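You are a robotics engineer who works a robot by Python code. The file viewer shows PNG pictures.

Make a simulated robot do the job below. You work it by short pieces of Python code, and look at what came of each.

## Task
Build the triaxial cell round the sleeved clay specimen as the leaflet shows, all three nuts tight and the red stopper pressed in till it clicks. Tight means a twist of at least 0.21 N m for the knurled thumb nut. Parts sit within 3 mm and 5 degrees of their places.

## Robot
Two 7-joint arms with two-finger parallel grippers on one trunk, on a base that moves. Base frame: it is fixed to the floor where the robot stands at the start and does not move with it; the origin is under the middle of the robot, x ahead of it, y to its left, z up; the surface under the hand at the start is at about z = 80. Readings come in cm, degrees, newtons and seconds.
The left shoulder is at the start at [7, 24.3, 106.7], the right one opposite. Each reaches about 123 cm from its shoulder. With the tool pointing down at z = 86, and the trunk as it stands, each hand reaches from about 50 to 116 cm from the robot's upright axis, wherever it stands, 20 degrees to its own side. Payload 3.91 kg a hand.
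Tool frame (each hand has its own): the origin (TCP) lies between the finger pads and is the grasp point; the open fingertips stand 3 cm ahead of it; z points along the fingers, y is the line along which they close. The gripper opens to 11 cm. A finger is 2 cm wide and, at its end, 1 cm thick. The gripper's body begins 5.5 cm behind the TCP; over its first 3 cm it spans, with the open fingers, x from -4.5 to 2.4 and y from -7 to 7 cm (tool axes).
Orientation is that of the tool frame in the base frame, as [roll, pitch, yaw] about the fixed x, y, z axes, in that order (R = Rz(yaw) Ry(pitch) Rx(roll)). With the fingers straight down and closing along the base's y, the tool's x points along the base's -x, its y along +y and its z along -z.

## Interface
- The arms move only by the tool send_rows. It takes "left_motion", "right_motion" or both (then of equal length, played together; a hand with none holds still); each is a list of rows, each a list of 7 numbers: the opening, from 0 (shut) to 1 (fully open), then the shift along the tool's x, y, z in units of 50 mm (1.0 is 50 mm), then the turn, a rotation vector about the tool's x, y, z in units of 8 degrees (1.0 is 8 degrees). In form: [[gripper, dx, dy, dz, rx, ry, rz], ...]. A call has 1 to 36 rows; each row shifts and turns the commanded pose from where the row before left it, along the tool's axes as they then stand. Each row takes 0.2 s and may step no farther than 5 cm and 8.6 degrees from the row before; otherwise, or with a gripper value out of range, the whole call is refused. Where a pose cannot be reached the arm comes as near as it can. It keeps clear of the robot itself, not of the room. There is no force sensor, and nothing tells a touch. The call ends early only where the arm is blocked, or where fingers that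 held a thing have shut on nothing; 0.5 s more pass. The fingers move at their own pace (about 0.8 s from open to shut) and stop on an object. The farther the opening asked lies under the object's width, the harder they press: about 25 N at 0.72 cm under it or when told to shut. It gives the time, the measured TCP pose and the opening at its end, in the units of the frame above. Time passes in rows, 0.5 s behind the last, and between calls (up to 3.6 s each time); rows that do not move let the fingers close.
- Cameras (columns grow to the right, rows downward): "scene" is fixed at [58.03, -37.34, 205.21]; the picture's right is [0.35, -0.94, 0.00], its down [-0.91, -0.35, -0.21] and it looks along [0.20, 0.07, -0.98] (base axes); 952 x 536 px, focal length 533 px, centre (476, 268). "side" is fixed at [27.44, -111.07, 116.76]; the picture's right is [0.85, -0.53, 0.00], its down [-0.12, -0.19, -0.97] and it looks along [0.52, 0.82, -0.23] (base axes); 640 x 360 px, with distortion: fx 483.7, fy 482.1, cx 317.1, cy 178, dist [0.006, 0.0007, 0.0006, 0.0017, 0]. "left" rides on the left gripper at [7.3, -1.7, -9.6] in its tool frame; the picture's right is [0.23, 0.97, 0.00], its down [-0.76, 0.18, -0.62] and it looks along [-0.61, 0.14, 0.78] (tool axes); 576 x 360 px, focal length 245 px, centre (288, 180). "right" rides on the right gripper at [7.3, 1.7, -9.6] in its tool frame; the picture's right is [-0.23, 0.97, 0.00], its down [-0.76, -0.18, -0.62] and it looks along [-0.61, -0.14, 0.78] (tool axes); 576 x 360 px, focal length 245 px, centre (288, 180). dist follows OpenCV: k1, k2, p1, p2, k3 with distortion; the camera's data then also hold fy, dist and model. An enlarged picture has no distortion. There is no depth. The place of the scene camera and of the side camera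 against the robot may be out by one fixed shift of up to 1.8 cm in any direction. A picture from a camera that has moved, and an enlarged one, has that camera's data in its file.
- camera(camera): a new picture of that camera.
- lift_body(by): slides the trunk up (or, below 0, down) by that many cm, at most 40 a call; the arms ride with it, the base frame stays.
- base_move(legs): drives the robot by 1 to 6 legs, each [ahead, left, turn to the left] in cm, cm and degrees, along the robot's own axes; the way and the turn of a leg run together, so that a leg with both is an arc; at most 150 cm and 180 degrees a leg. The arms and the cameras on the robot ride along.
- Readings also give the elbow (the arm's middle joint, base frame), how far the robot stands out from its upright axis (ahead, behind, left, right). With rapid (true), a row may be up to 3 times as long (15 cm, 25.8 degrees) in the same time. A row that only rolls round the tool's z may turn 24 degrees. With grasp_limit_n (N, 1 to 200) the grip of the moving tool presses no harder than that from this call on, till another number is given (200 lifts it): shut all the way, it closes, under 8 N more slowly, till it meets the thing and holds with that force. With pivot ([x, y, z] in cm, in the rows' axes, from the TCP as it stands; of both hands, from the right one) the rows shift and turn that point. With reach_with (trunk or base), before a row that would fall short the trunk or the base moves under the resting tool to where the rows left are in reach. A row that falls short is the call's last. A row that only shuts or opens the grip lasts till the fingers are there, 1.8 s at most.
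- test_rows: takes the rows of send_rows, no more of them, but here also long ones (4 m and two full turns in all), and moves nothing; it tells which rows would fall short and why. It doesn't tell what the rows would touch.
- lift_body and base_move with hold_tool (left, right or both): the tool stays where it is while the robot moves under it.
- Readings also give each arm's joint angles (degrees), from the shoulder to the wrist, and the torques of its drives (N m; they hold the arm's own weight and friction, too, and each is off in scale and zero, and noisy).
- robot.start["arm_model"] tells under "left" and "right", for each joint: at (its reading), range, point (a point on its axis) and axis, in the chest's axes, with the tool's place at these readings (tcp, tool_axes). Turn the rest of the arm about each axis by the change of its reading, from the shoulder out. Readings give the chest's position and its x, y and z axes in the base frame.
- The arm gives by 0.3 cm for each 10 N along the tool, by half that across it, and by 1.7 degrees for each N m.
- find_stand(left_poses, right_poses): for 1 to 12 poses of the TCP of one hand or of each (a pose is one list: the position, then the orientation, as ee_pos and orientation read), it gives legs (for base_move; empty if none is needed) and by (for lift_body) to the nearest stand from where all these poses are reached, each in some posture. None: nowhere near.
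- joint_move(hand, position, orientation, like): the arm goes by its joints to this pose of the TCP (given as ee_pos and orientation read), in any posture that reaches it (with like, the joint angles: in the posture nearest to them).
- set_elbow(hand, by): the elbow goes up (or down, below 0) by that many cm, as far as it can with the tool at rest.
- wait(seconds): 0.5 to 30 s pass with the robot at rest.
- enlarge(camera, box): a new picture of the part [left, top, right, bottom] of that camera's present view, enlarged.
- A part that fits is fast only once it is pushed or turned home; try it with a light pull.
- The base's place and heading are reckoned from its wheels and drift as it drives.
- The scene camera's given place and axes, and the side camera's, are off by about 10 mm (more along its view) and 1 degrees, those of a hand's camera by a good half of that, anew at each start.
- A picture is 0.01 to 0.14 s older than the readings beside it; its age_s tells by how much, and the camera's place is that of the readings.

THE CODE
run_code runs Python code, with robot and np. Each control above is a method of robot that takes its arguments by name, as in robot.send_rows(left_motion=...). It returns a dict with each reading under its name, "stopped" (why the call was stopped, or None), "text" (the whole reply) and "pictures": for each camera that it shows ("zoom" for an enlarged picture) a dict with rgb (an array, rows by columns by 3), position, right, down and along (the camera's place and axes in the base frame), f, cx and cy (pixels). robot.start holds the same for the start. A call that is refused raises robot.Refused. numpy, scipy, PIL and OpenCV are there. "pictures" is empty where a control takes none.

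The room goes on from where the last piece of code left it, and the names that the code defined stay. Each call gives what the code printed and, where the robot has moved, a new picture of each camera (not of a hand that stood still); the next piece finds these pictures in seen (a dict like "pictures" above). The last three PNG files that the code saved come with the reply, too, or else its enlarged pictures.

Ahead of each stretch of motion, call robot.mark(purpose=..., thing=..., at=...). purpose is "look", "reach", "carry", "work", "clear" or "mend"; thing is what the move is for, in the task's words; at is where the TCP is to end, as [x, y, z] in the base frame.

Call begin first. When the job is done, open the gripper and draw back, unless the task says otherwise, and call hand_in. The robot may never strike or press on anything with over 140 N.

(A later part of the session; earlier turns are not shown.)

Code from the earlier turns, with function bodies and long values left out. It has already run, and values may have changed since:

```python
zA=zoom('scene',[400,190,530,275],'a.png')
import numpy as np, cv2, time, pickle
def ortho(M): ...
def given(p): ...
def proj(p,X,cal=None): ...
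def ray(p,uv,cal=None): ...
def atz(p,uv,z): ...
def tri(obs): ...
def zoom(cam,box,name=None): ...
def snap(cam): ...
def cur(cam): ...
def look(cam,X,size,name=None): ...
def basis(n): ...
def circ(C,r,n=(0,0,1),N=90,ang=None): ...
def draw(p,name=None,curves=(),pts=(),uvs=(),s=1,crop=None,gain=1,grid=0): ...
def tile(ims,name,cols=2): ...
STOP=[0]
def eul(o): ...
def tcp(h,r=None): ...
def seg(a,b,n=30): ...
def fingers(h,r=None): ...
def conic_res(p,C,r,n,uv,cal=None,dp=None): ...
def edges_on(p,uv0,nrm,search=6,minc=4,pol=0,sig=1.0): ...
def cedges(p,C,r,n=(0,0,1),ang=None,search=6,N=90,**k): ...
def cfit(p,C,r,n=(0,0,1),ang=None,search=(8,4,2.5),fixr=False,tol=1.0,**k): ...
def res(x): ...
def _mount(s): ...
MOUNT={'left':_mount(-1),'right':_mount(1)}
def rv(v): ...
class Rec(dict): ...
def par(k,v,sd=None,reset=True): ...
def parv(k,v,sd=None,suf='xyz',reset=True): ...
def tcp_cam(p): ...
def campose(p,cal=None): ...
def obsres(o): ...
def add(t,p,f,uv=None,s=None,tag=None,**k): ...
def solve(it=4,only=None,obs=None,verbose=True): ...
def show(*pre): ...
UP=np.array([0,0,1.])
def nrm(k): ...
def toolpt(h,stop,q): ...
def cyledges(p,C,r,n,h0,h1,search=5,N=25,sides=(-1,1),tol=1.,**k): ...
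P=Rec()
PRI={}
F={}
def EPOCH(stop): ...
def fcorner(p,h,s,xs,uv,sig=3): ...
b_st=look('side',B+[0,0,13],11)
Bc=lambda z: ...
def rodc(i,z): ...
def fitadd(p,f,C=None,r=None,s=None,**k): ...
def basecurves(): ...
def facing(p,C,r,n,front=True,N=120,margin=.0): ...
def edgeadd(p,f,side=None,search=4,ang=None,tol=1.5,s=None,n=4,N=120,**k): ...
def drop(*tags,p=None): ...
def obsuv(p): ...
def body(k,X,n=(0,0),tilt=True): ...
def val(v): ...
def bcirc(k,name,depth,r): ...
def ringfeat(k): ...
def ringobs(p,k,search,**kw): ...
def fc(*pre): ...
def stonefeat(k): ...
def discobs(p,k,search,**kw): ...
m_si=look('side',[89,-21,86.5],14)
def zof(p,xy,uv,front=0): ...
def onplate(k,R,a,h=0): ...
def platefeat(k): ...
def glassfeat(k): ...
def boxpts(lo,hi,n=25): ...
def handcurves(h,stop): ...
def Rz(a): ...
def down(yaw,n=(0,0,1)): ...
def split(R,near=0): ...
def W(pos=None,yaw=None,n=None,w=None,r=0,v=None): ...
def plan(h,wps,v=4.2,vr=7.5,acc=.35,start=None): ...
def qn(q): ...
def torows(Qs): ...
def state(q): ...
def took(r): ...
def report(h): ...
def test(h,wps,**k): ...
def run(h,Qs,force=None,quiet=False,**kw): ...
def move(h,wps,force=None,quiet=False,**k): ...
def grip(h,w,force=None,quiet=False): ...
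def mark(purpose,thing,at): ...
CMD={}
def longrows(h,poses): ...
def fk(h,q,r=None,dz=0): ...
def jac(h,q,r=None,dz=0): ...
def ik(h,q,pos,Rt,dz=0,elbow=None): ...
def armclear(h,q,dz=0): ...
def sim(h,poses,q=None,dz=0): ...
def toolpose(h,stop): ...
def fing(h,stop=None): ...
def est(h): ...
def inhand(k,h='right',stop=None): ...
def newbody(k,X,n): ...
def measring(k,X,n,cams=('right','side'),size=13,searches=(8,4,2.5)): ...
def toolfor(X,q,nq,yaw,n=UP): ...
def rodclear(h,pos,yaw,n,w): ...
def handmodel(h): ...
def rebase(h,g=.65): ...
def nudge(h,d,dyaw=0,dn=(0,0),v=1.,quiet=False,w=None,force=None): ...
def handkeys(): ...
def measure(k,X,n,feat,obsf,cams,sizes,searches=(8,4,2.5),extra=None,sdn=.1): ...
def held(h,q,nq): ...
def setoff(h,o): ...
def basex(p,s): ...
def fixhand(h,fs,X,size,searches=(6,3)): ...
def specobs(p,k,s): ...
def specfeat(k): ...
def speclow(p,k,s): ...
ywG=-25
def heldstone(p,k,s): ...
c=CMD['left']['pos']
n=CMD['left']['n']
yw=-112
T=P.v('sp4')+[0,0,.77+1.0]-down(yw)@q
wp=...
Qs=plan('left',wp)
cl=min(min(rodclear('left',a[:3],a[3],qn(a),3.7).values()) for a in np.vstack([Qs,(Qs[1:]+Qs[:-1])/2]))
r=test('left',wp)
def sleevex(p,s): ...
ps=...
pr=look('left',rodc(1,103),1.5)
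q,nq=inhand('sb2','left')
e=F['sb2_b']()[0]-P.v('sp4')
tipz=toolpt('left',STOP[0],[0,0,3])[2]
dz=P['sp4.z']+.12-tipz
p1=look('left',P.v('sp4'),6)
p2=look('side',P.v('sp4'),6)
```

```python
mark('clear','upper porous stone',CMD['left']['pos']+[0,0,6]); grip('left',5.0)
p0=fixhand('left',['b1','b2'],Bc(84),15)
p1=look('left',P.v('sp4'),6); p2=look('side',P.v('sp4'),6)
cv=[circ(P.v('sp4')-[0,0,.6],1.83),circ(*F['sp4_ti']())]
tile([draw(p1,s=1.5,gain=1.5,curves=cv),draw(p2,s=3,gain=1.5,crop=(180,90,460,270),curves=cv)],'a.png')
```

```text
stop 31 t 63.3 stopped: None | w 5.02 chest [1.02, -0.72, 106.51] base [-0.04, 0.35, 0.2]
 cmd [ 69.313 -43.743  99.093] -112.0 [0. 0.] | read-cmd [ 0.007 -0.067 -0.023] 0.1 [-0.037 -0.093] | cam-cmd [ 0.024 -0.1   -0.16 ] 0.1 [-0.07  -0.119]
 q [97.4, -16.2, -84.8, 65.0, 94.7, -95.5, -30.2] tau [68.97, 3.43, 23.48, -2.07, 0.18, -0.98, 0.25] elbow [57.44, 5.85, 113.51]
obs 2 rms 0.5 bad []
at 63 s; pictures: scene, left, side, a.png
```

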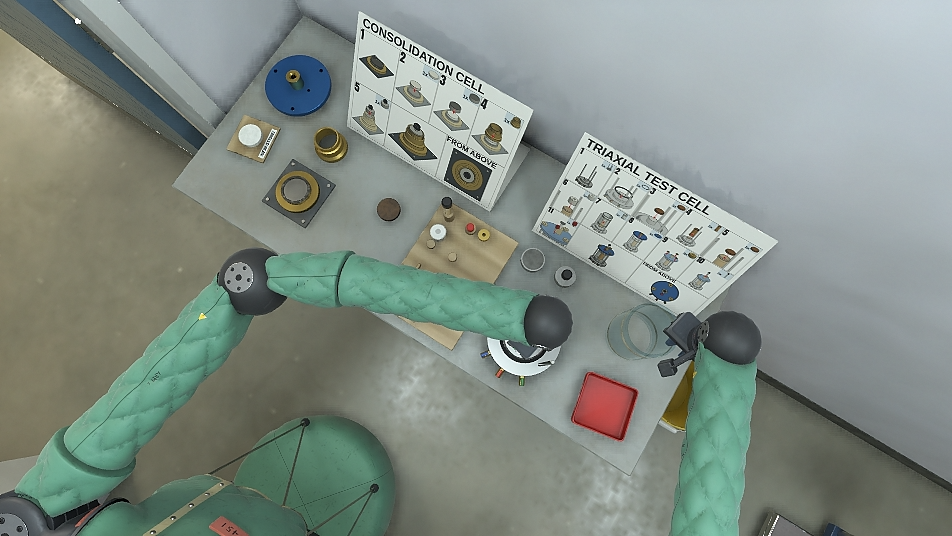

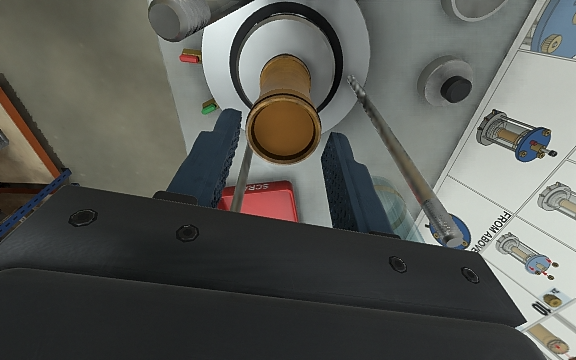

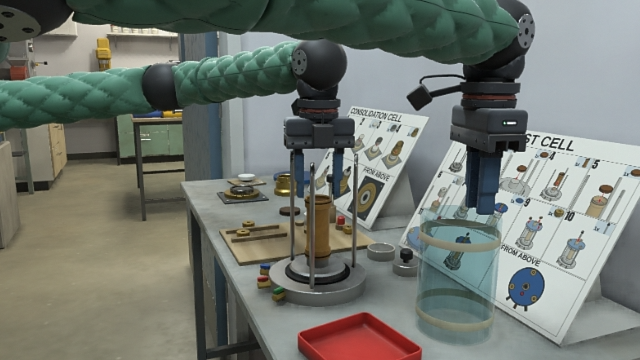

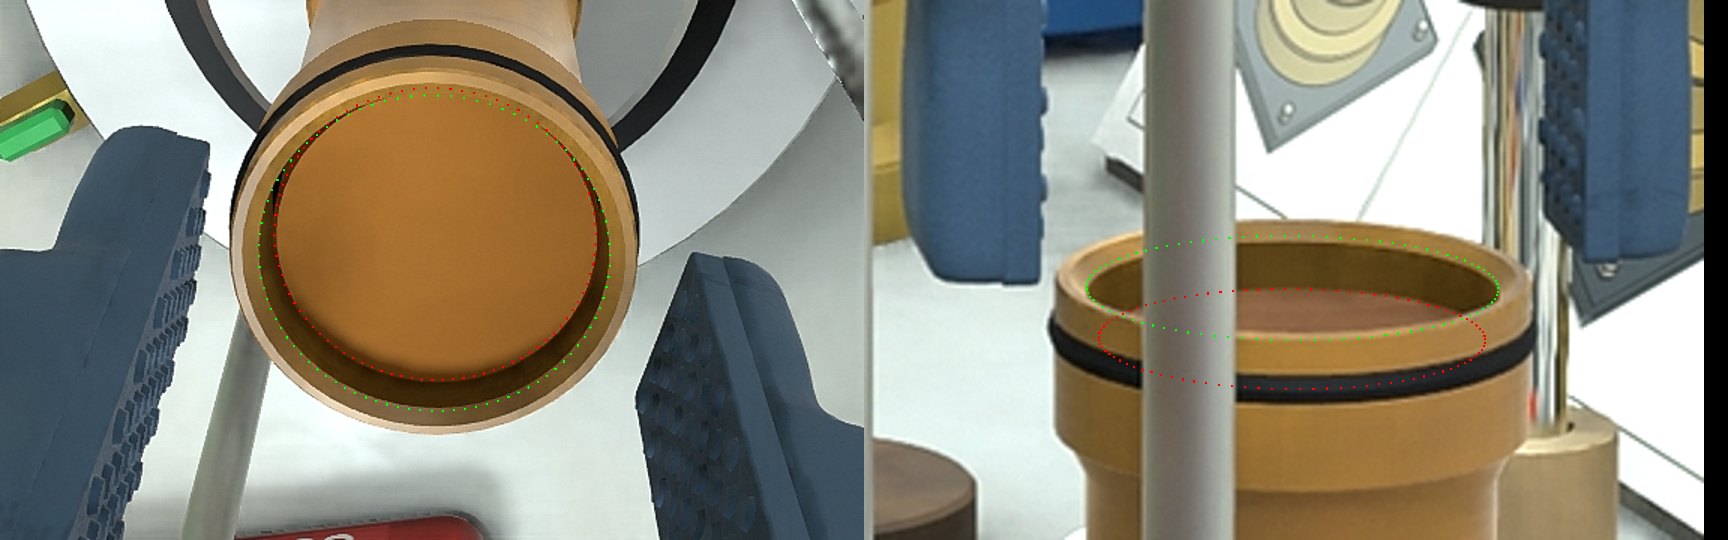

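```python
par('C.r',1.9,.03);par('C.h',2.8,.1);par('C.rt',1.7,.1)
def capfeat(k): bcirc(k,'_d',0,'C.d');bcirc(k,'_b','C.h','C.r');bcirc(k,'_ax',1.5,'C.r');bcirc(k,'_t',.2,'C.r')
capfeat('cap'); drop('sb1','sb2')
ywC=-172; G=P.v('cap')+[0,0,3-1.7]; c=CMD['left']['pos']
wp=[W([c[0],c[1],107.5],r=3),W([77,-34,107.5],-130,r=5),W([G[0],G[1],101],ywC,w=5.1,r=6),W(G+[0,0,3.3])]
Qs=plan('left',wp); cl=min(min(rodclear('left',a[:3],a[3],qn(a),5.1).values()) for a in np.vstack([Qs[1:],(Qs[2:]+Qs[1:-1])/2])); print(cl)
r=test('left',wp+[W(G)])
if 'every row' in r['text'] and cl>1.3:
    mark('reach','top cap',G); move('left',wp)
    p1=look('left',P.v('cap')+[.5,0,0],7); fitadd(p1,'cap_d',pol=1,search=(12,4,2)); solve(only=handkeys()); edgeadd(p1,'cap_t','back',4); edgeadd(p1,'cap_b','front',4); solve()
    print(inhand('cap','left')); show('cap','C.'); p2=look('side',P.v('cap')+[2,0,6],16)
    tile([draw(p1,s=1.5,curves=fc('cap_')),draw(p2,s=1.5,gain=1.3)],'a.png')
```

```text
1.36
17 rows: every row is in reach
stop 32 t 67.2 stopped: None | w 5.02 chest [1.06, -0.42, 106.6] base [-0.04, 0.35, 0.2]
 cmd [ 85.101 -16.326  88.444] -172.0 [0. 0.] | read-cmd [-0.001  0.236  0.106] 0.1 [ 0.028 -0.198] | cam-cmd [-0.17   0.073  0.031] 0.24 [-0.159 -0.111]
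 q [89.5, 8.7, -87.2, 75.7, 88.3, -92.1, -104.8] tau [76.52, -1.39, 26.08, 1.54, -0.19, -0.9, 0.41] elbow [61.0, 28.71, 106.54]
cap_d left d [-0.072  0.034  0.   ] r 0.645 (0.643) n 54
obs 1 rms 0.29 bad []
obs 215 rms 0.55 bad []
(array([0.006, 0.129, 4.65 ]), array([ 0.003, -0.001, -1.   ]))
cap.x=85.082(0.019) cap.y=-16.319(0.017) cap.z=83.859(0.073) cap.nx=0.000(0.000) cap.ny=-0.000(0.000)
C.d=0.644(0.005) C.r=1.894(0.010) C.h=2.695(0.045) C.rt=1.700(-1.000)
at 67 s; pictures: scene, left, side, a.png
```

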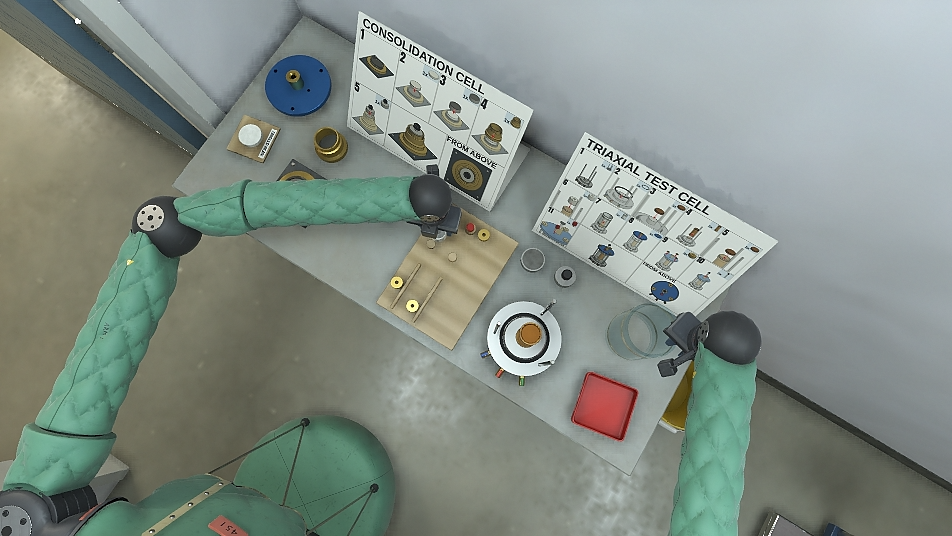

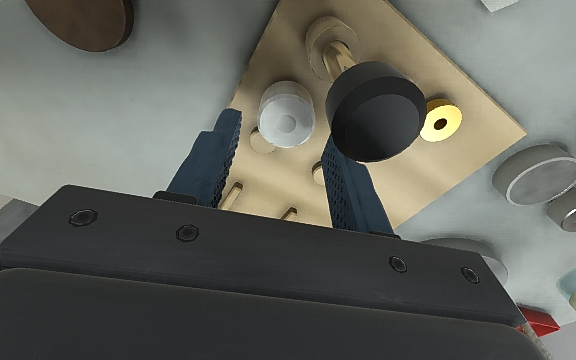

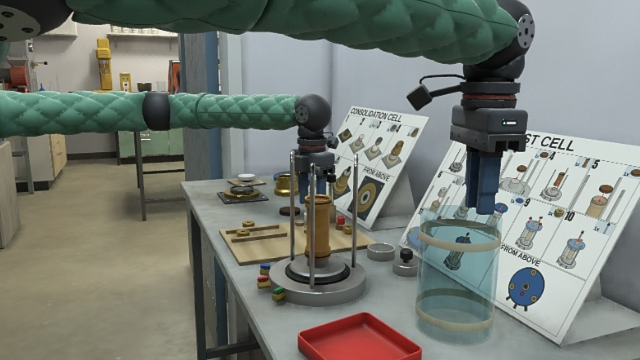

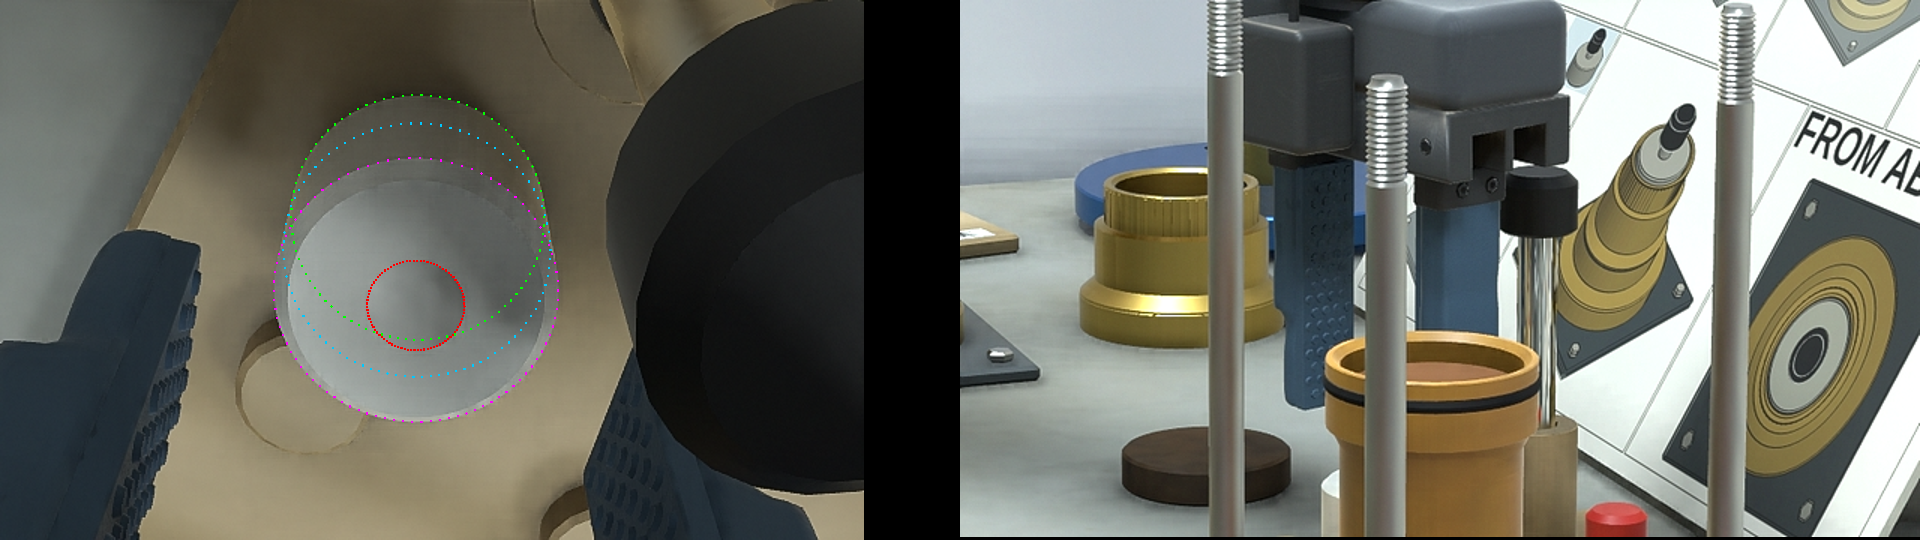

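```python
par('R.r',1.2,.03);par('R.rt',.9,.1);par('R.k',1.6,.1);par('R.rs',.6,.02);par('R.L',11.6,.3)
def ramfeat(k): bcirc(k,'_t',0,'R.rt');bcirc(k,'_c',.3,'R.r');bcirc(k,'_k','R.k','R.r');bcirc(k,'_ax',6,'R.rs')
body('ram',[89.92,-17.0,92.62]); ramfeat('ram'); PRI['ram.nx']=(0,.02); PRI['ram.ny']=(0,.02)
p3=look('left',P.v('ram'),4.5)
for s in (14,6,3):
    drop('ram_')
    for p in (p3,zA,b_st): edgeadd(p,'ram_c','back',s if p is p3 else min(s,5),pol=1,s=1.5 if p is p3 else .8) if p is not b_st else None; edgeadd(p,'ram_k','front',s if p is p3 else min(s,5),pol=1,s=1.5 if p is p3 else .8)
    add('cyl',m_si,'ram_ax',cyledges(m_si,*F['ram_ax'](),-1,3.8,3),s=1)
    solve(only=['ram.','R.'],verbose=s==3)
show('ram.','R.'); print(inhand('ram','left'))
rebase('left',.4); G=P.v('cap')+[0,0,3-1.65]
move('left',[W(G,ywC,UP)],v=1.6)
p1=fixhand('left',[('cap_t','back'),('cap_b','front')],P.v('cap'),7,searches=(10,4)); q,nq=inhand('cap','left'); print(q,nq)
def heldcap(p,k,s):
    if p['cam'] in MOUNT:
        R=toolpose(p['cam'],p['stop'])[1]
        for f,fr in((k+'_t',False),(k+'_b',True)):
            g=F[f](); a=facing(p,*g,front=fr); a=a[np.abs((circ(*g,ang=a)-g[0])@R[:,0])>.55]; edgeadd(p,f,None,s,ang=a,minc=3)
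    else: edgeadd(p,k+'_b','front',s)
if abs(q[1])<.25 and abs(q[0])<.3:
    grip('left',0,force=15)
tile([draw(p3,s=1.5,curves=fc('ram_'),gain=1.5),draw(p1,s=1.5,curves=fc('cap_'))],'a.png')
```

```text
obs 6 rms 0.7 bad []
ram.x=89.955(0.015) ram.y=-17.050(0.018) ram.z=92.870(0.026) ram.nx=0.008(0.009) ram.ny=-0.015(0.013)
R.r=1.182(0.009) R.rt=0.900(-1.000) R.k=1.768(0.039) R.rs=0.549(0.013) R.L=11.600(-1.000)
(array([ 4.752,  1.539, -4.349]), array([ 0.009,  0.015, -1.   ]))
 err [-0.057  0.126  0.064  0.243 -0.167 -0.106] offset in all [-0.033  0.117  0.081  0.011  0.092 -0.031]
stop 33 t 68.7 stopped: None | w 5.02 chest [1.06, -0.43, 106.6] base [-0.04, 0.35, 0.2]
 cmd [ 85.082 -16.319  85.209] -172.0 [0. 0.] | read-cmd [-0.102  0.129 -0.099] 0.1 [ 0.014 -0.099] | cam-cmd [-0.167  0.125 -0.072] 0.18 [-0.082 -0.067]
 q [87.4, 8.7, -87.9, 75.7, 86.6, -90.6, -104.9] tau [76.92, -1.41, 25.13, 1.33, 0.03, -1.01, 0.04] elbow [61.15, 28.85, 104.32]
obs 2 rms 0.45 bad []
[0.054 0.115 1.304] [ 0.002 -0.001 -1.   ]
stop 34 t 69.9 stopped: None | w 3.67 chest [1.06, -0.43, 106.6] base [-0.04, 0.35, 0.2]
 cmd [ 85.082 -16.319  85.209] -172.0 [0. 0.] | read-cmd [-0.072  0.129 -0.089] 0.2 [ 0.142 -0.283] | cam-cmd [ 0.025  0.118 -0.071] 0.24 [ 0.101 -0.305]
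 q [87.5, 8.6, -87.9, 75.4, 86.7, -90.8, -105.0] tau [76.68, -2.24, 26.98, 2.04, 0.14, -0.78, 0.2] elbow [61.0, 28.62, 104.29]
at 70 s; pictures: scene, left, side, a.png
```

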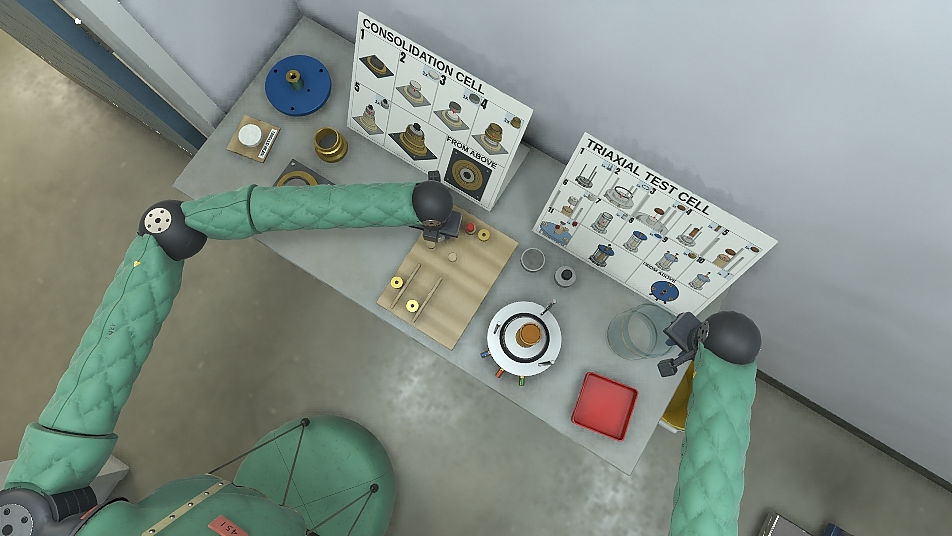

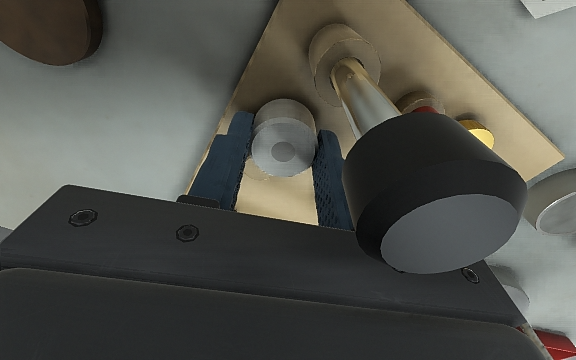

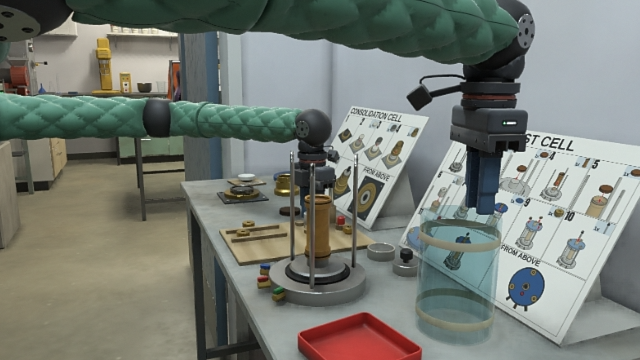

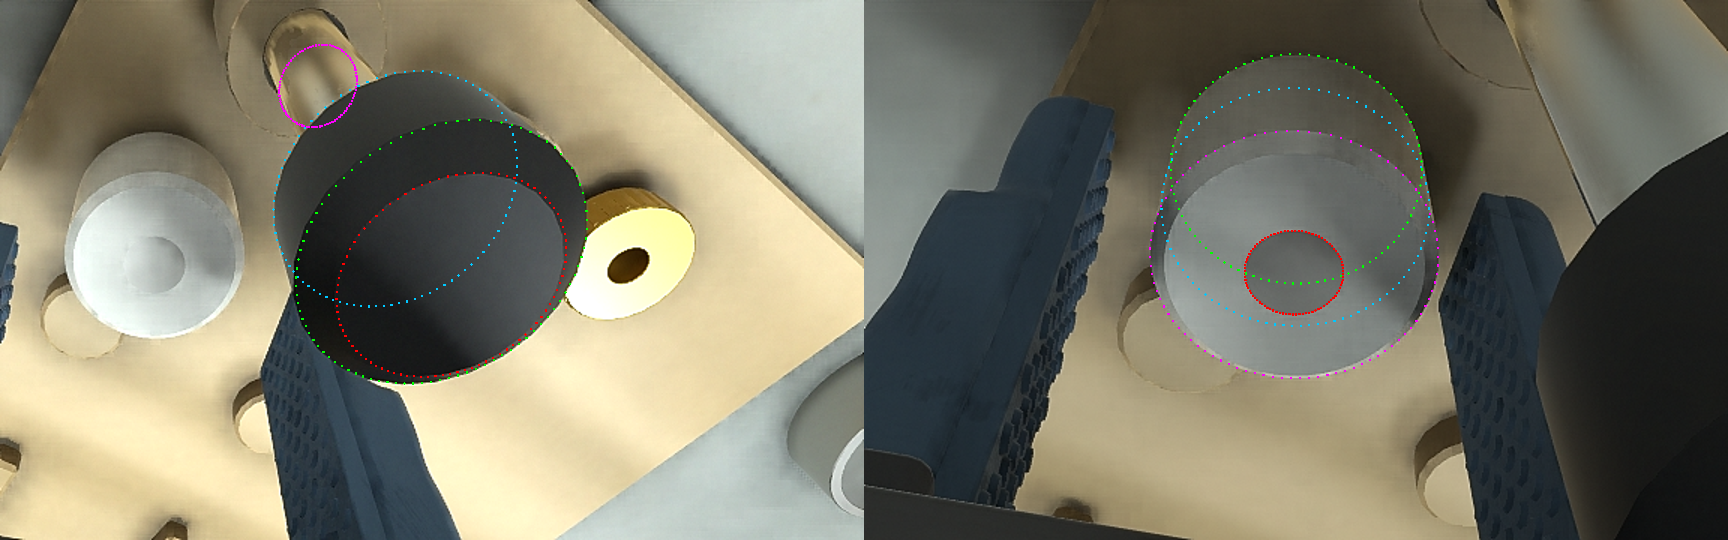

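```python
q=np.array([q[0],0,q[2]]); yw=-122; c=CMD['left']['pos']
T=P.v('sp4')+[0,0,2.85+.9]-down(yw)@q
wp=[W(c+[0,0,5.5],v=2.2,r=1),W([c[0]-1,c[1]-1.5,106.5],-160,r=8),W([76.5,-37.5,106.5],yw-5,r=5),W([T[0],T[1],105],yw,r=2.5),W(T)]
Qs=plan('left',wp); cl=min(min(rodclear('left',a[:3],a[3],qn(a),3.7).values()) for a in np.vstack([Qs,(Qs[1:]+Qs[:-1])/2])); print(cl)
r=test('left',wp)
if 'every row' in r['text'] and cl>1.4:
    mark('carry','top cap',T-[0,0,1.5]); move('left',wp)
    p0=fixhand('left',['b1','b2'],Bc(84),15)
    ps=measure('cp2',*held('left',q,nq),capfeat,heldcap,('left','side'),(7,7),searches=(8,4,2.5),sdn=.01); print(inhand('cp2','left'),F['cp2_b']()[0]-P.v('sp4'))
    tile([draw(ps[0],s=1.5,gain=1.3,curves=fc('cp2','sp4_t')),draw(ps[1],s=3,gain=1.1,curves=fc('cp2','sp4_to'),crop=(180,150,460,350))],'a.png')
```

```text
1.66
17 rows: every row is in reach
stop 35 t 73.8 stopped: None | w 3.67 chest [0.94, -0.71, 106.67] base [-0.04, 0.35, 0.2]
 cmd [ 69.274 -43.861 100.883] -122.0 [0. 0.] | read-cmd [ 0.136  0.071 -0.193] -0.3 [-0.191 -0.116] | cam-cmd [ 0.027 -0.055 -0.093] -0.28 [-0.074 -0.058]
 q [98.3, -16.3, -83.9, 64.4, 95.0, -96.3, -40.8] tau [66.77, 6.22, 24.67, -1.3, 0.11, -1.03, 0.14] elbow [57.3, 5.61, 114.49]
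obs 2 rms 0.55 bad []
obs 5 rms 0.49 bad []
cp2.x=69.388(0.018) cp2.y=-43.834(0.022) cp2.z=99.486(0.013) cp2.nx=-0.003(0.006) cp2.ny=0.006(0.008)
(array([ 0.025, -0.007,  1.268]), array([ 0.005, -0.005, -1.   ])) [ 0.093 -0.035  0.963]
at 74 s; pictures: scene, left, side, a.png
```

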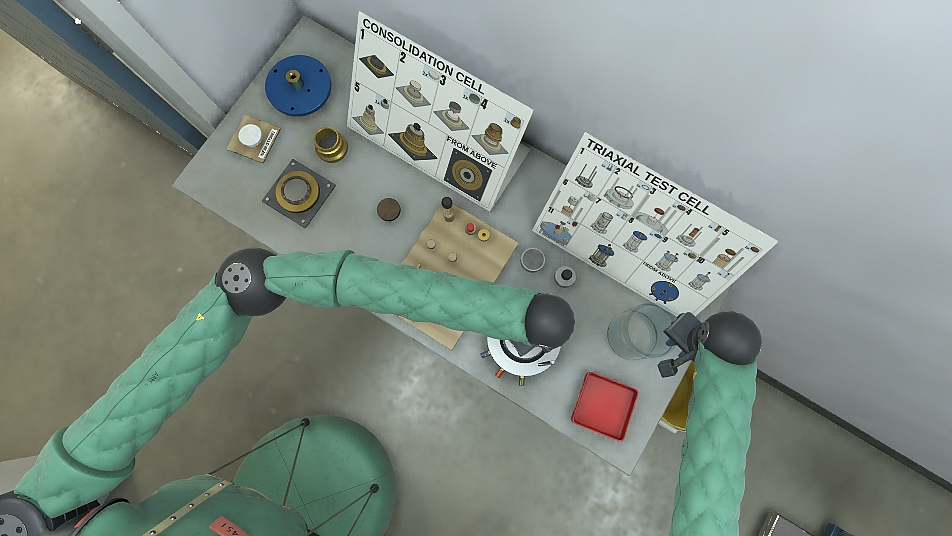

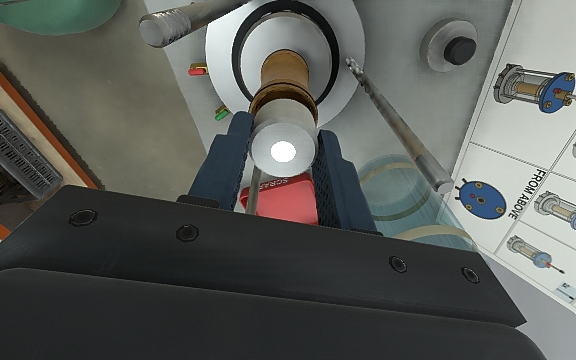

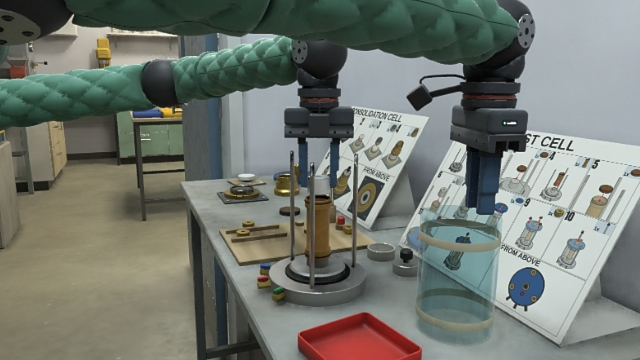

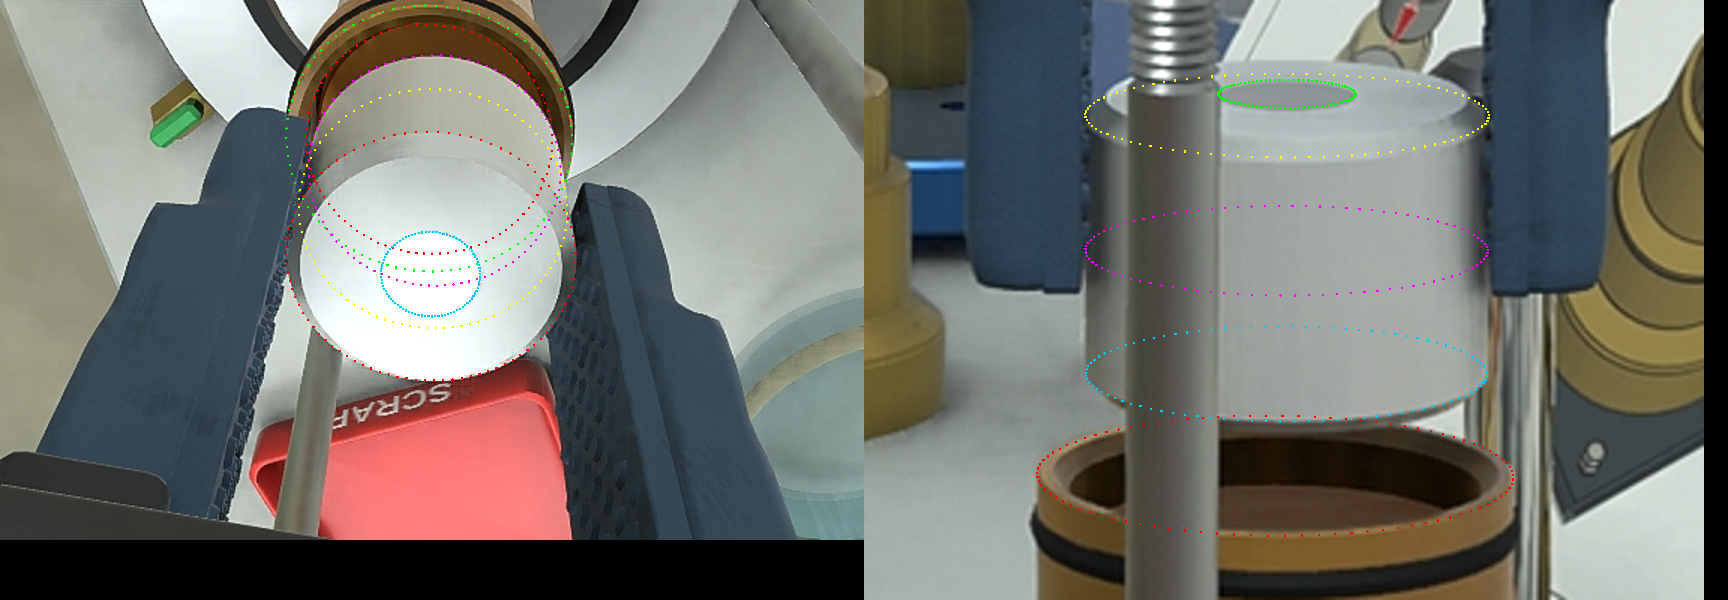

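```python
q,nq=inhand('cp2','left'); nq=np.array([0,0,-1.]); qb=q+[0,0,2.84]
nudge('left',[-.065,.04,-.78],v=.6)
p0=fixhand('left',['b1','b2'],Bc(84),15); e=held('left',qb,nq)[0]-P.v('sp4'); print(e)
p2=look('side',P.v('sp4'),6); ims=[draw(p2,s=3,gain=1.1,crop=(180,70,460,250))]
if np.hypot(*e[:2])<.09:
    nudge('left',[-.6*e[0],-.6*e[1],-.58-e[2]],v=.35)
    p0=fixhand('left',['b1','b2'],Bc(84),15); e=held('left',qb,nq)[0]-P.v('sp4'); print(e)
    p2=look('side',P.v('sp4'),6); ims.append(draw(p2,s=3,gain=1.1,crop=(180,70,460,250),curves=fc('sp4_to')))
tile(ims,'a.png')
```

```text
stop 36 t 74.8 stopped: None | w 3.67 chest [0.96, -0.68, 106.67] base [-0.04, 0.35, 0.2]
 cmd [ 69.209 -43.821 100.103] -122.0 [0. 0.] | read-cmd [ 0.111  0.071 -0.063] -0.3 [-0.107 -0.169] | cam-cmd [ 0.055  0.001 -0.031] -0.29 [-0.165 -0.091]
 q [97.8, -16.2, -84.1, 64.8, 94.7, -96.1, -40.6] tau [68.38, 4.42, 23.36, -1.36, -0.05, -1.1, 0.15] elbow [57.33, 5.5, 114.01]
obs 2 rms 0.5 bad []
[-0.009  0.054  0.106]
stop 37 t 76.1 stopped: None | w 3.67 chest [0.96, -0.68, 106.67] base [-0.04, 0.35, 0.2]
 cmd [ 69.214 -43.853  99.417] -122.0 [0. 0.] | read-cmd [-0.024  0.143 -0.027] -0.3 [-0.191 -0.116] | cam-cmd [-0.015  0.022  0.042] -0.19 [-0.126 -0.045]
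 q [97.4, -16.1, -84.3, 65.2, 94.3, -95.8, -40.4] tau [68.7, 3.69, 25.8, -0.65, 0.08, -1.2, 0.28] elbow [57.27, 5.51, 113.76]
obs 2 rms 0.62 bad []
[-0.068  0.1   -0.541]
at 76 s; pictures: scene, left, side, a.png
```

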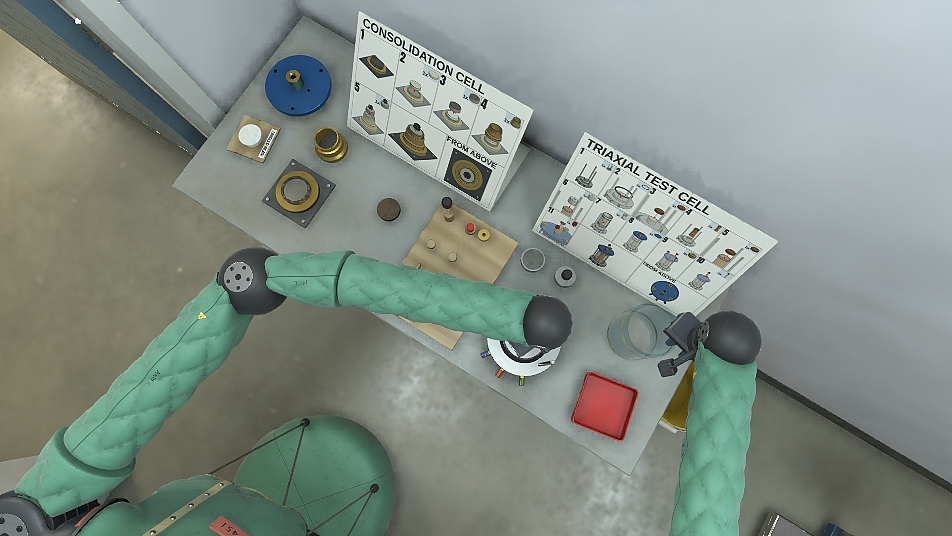

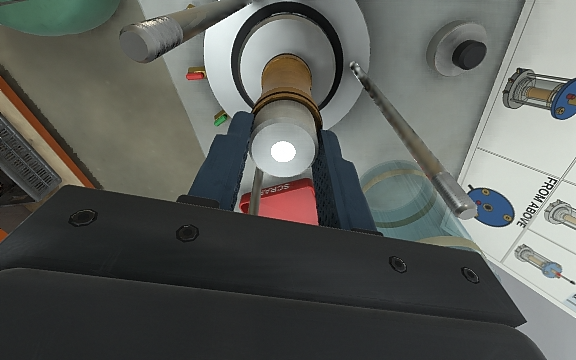

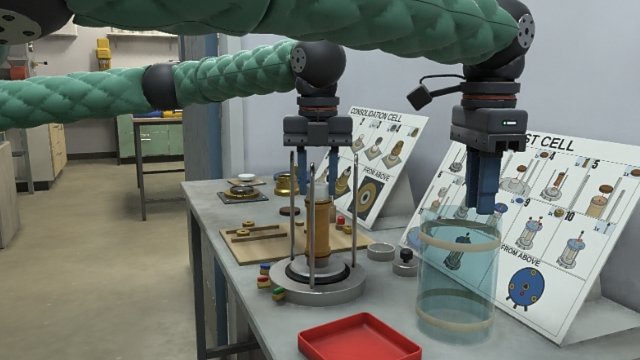

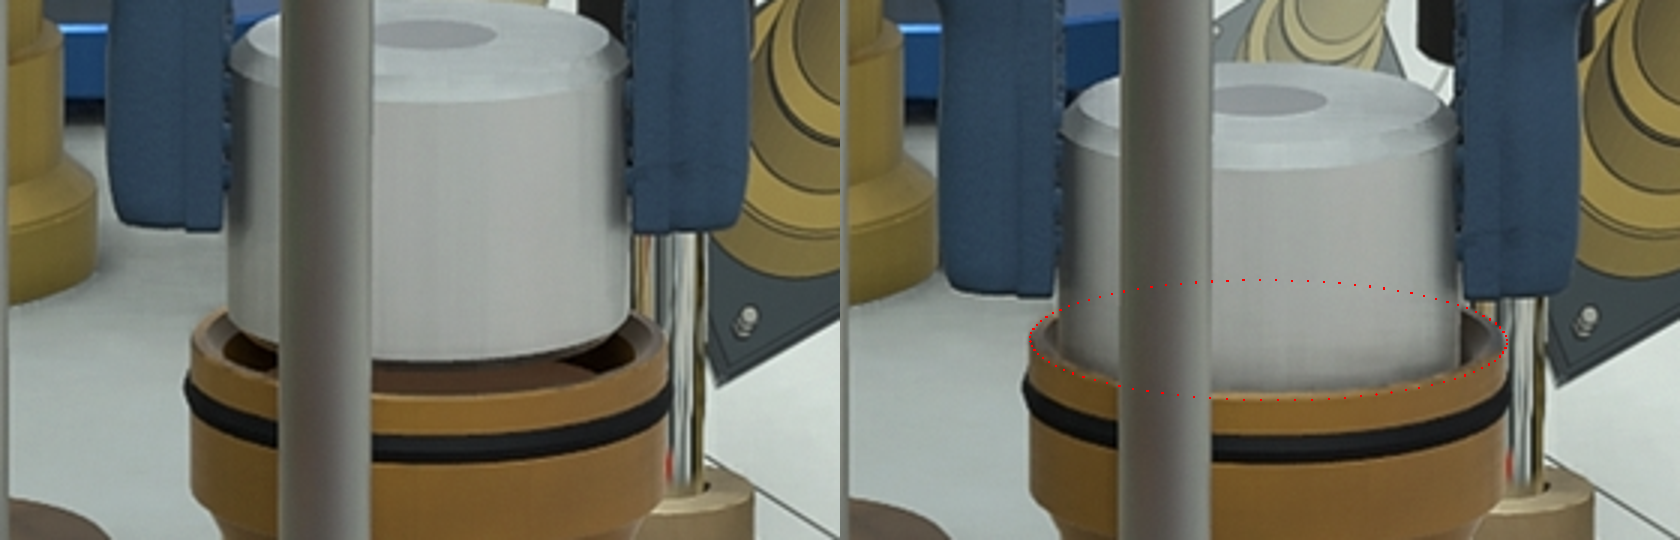

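```python
drop('cp2')
mark('clear','top cap',CMD['left']['pos']+[0,0,8]); grip('left',5.0,quiet=True)
ywP=-50; G=P.v('pl')+[0,0,3.4]; c=CMD['left']['pos']
wp=[W([c[0],c[1],108.5],r=3.5),W([77,-34,108.5],-118,r=5),W([G[0],G[1],103],ywP,w=4.9,r=10),W(G+[0,0,5.5])]
Qs=plan('left',wp); cl=min(min(rodclear('left',a[:3],a[3],qn(a),5.1).values()) for a in np.vstack([Qs[1:],(Qs[2:]+Qs[1:-1])/2])); print(cl)
r=test('left',wp+[W(G)])
if 'every row' in r['text'] and cl>1.3:
    mark('reach','blue top plate',G); move('left',wp)
    def capobs(p,k,s):
        edgeadd(p,k+'_d',None,s); edgeadd(p,k+'_t','back',s) if p['cam']=='scene' else None
    ps=measure('cp3',P.v('sp4')+[0,0,2.22],UP,capfeat,capobs,('scene','side'),(8,8),sdn=.003,searches=(5,3)); print(P.v('cp3')-Bc(P['sp4.z']))
    tile([draw(ps[0],s=3,curves=fc('cp3_d','sp4_to'),crop=(350,170,600,370)),draw(ps[1],s=1.5,gain=1.1,curves=fc('cp3_d','cp3_t','sp4_to'))],'a.png')
```

```text
2.19
29 rows: every row is in reach
stop 39 t 82.6 stopped: None | w 4.98 chest [1.16, -0.4, 106.69] base [-0.04, 0.35, 0.2]
 cmd [108.236  31.301  90.827] -50.0 [0. 0.] | read-cmd [0.124 0.049 0.073] 0.0 [ 0.269 -0.166] | cam-cmd [ 0.103  0.006 -0.016] 0.08 [ 0.282 -0.244]
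 q [91.9, 22.6, -88.2, 38.3, 89.0, -92.6, -34.3] tau [88.31, -0.15, 18.04, 0.29, 0.14, -1.24, 0.37] elbow [58.13, 41.71, 108.79]
obs 3 rms 0.41 bad []
cp3.x=69.237(0.010) cp3.y=-43.801(0.009) cp3.z=98.042(0.010) cp3.nx=-0.000(0.003) cp3.ny=0.000(0.003)
[-0.074 -0.044  2.213]
at 83 s; pictures: scene, left, side, a.png
```

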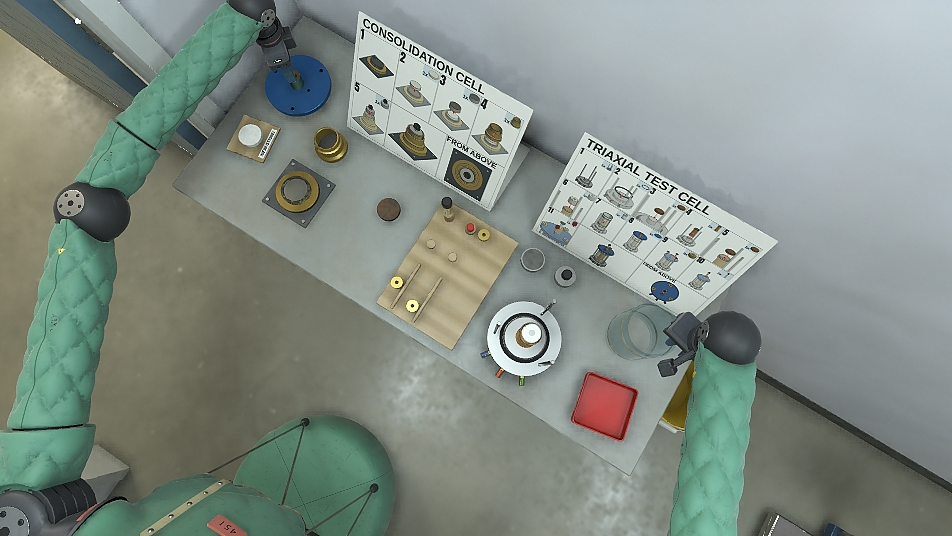

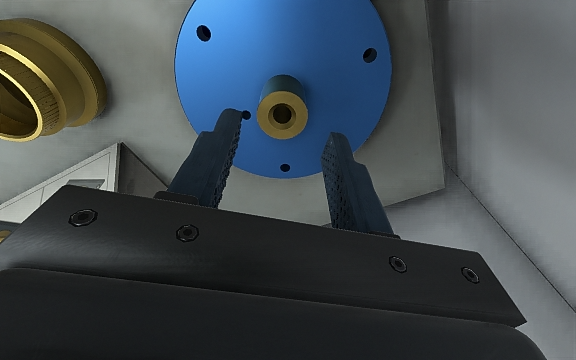

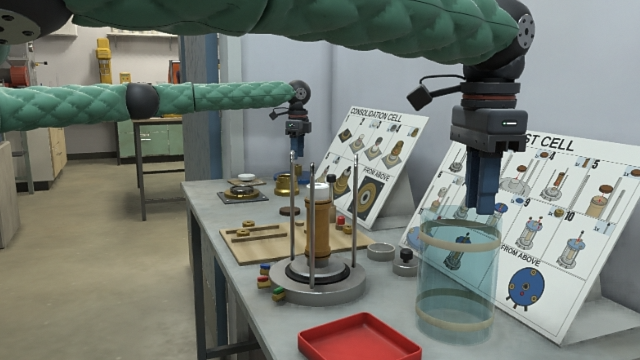

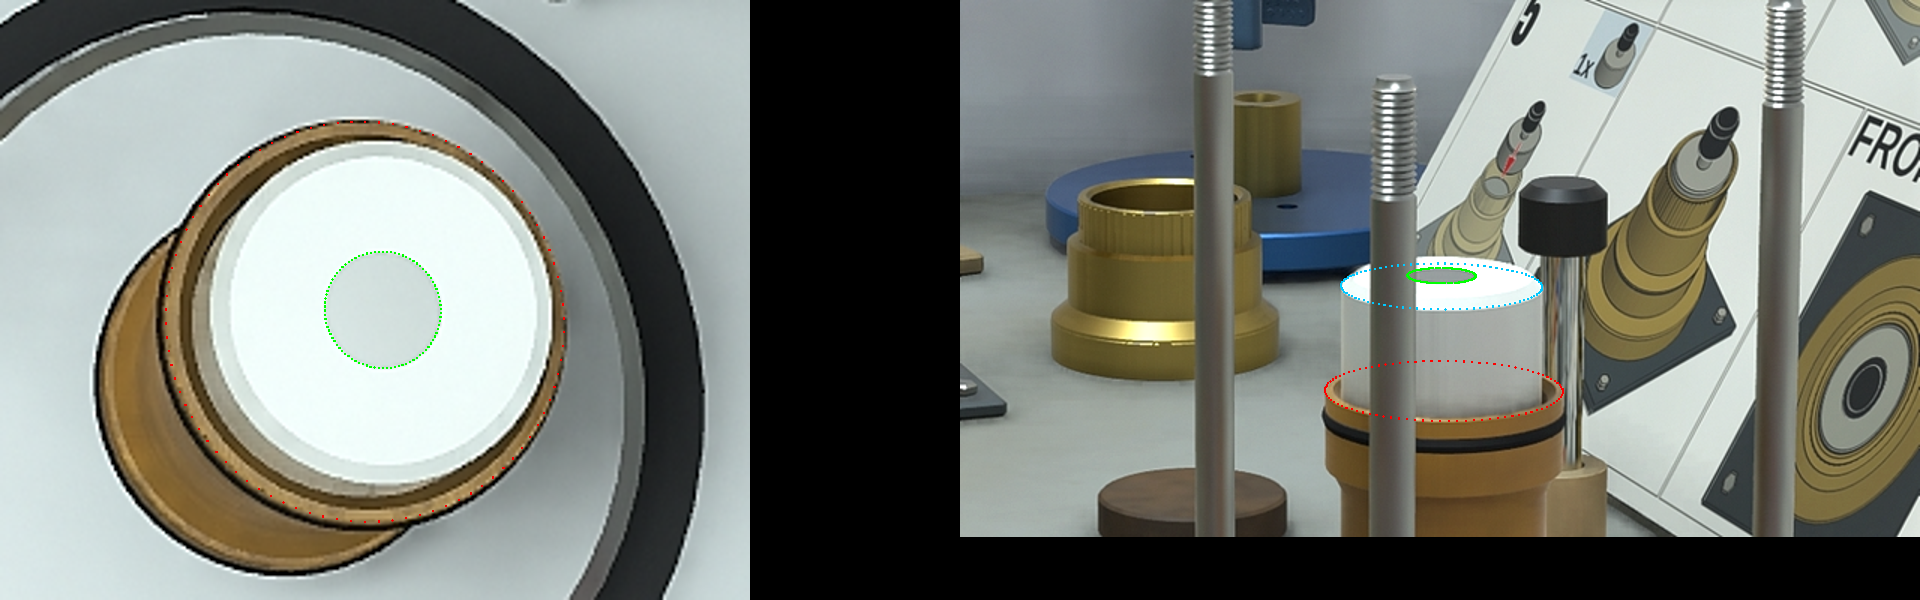

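```python
pa=look('left',P.v('pl')+[-1.5,1,0],15)
for f in ('pl_h0','pl_h1','pl_h2'): fitadd(pa,f,pol=1,N=40,search=(6,3))
fitadd(pa,'pl_bush',search=(6,3))
def glassobs(p,k,s):
    if p['cam']=='side':
        for i in '1234': edgeadd(p,k+'_d'+i,'front',s,minc=8)
    else:
        for i in '1234': edgeadd(p,k+'_d'+i,None,s,ang=facing(p,*F[k+'_d'+i](),front=False,margin=.2),minc=6,pol=1 if i in '13' else -1)
p1=look('right',P.v('gl')-[0,0,2],12)
for s in (6,3):
    drop('',p=[p1]); glassobs(p1,'gl',s); edgeadd(p1,'gl_t','back',s); solve(only=handkeys())
edgeadd(p1,'gl_ti',None,4,minc=2)
solve(); show('gl.','G.','pl.'); print(inhand('gl'))
draw(p1,'a.png',s=2,curves=fc('gl_'))
rebase('right',.4)
Gg=P.v('gl')-down(ywG)[:,1]*5.18+[0,0,-.8]
print(robot.test_rows(right_motion=longrows('right',[np.r_[Gg,ywG],np.r_[Gg+[0,0,26],ywG],[69.3,-48.95,122,0],[69.3,-48.95,99,0]]))['text'])
mark('reach','clear cell cylinder',Gg); move('right',[W(Gg,ywG,UP)],v=2.2)
p2=look('right',P.v('gl')-[0,0,3],12)
for s in (8,3):
    drop('',p=[p2]); glassobs(p2,'gl',s); solve(only=handkeys())
print(inhand('gl')); draw(p2,'b.png',s=2,curves=fc('gl_'))
```

```text
pl_h0 left d [-0.133 -0.005  0.   ] r 0.474 (0.476) n 40
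pl_h1 left d [-0.095  0.027  0.   ] r 0.472 (0.476) n 40
pl_h2 left d [-0.155  0.053  0.   ] r 0.464 (0.476) n 40
pl_bush left d [-0.131  0.031  0.   ] r 1.688 (1.694) n 90
obs 9 rms 0.5 bad []
obs 9 rms 0.46 bad []
obs 242 rms 0.55 bad []
gl.x=78.731(0.022) gl.y=-66.249(0.020) gl.z=97.016(0.053) gl.nx=-0.000(0.000) gl.ny=0.000(0.000)
G.r=5.500(0.007) G.rb=5.519(0.006) G.ri=4.899(0.012) G.h=16.949(0.022) G.d1=2.172(0.012) G.d2=3.370(0.012) G.d3=13.573(0.017) G.d4=14.780(0.018)
pl.x=108.205(0.030) pl.y=31.304(0.028) pl.z=81.894(0.060) pl.nx=0.000(0.000) pl.ny=0.000(0.000) pl.th=79.472(0.058)
(array([0.172, 5.094, 5.132]), array([ 0.003, -0.001, -1.   ]))
 err [ 0.194  0.052 -0.034 -0.133  0.196 -0.012] offset in all [-0.168  0.057  0.113 -0.06   0.116 -0.038]
every row is in reach
stop 40 t 84.2 stopped: None | w 2.27 chest [1.16, -0.4, 106.69] base [-0.04, 0.35, 0.2]
 cmd [ 76.542 -70.943  96.216] -25.0 [0. 0.] | read-cmd [-0.022  0.133  0.074] -0.1 [0.133 0.048] | cam-cmd [0.119 0.107 0.058] -0.03 [ 0.221 -0.046]
 q [-42.1, 115.0, 32.7, 82.5, -70.3, 80.5, -148.6] tau [35.5, 21.42, 15.82, -7.04, 0.28, -0.14, 0.07] elbow [25.86, -72.24, 123.05]
obs 4 rms 0.49 bad []
obs 4 rms 0.51 bad []
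(array([ 0.048,  5.051, -0.731]), array([ 0.003, -0.001, -1.   ]))
at 84 s; pictures: scene, right, side, a.png, b.png
```

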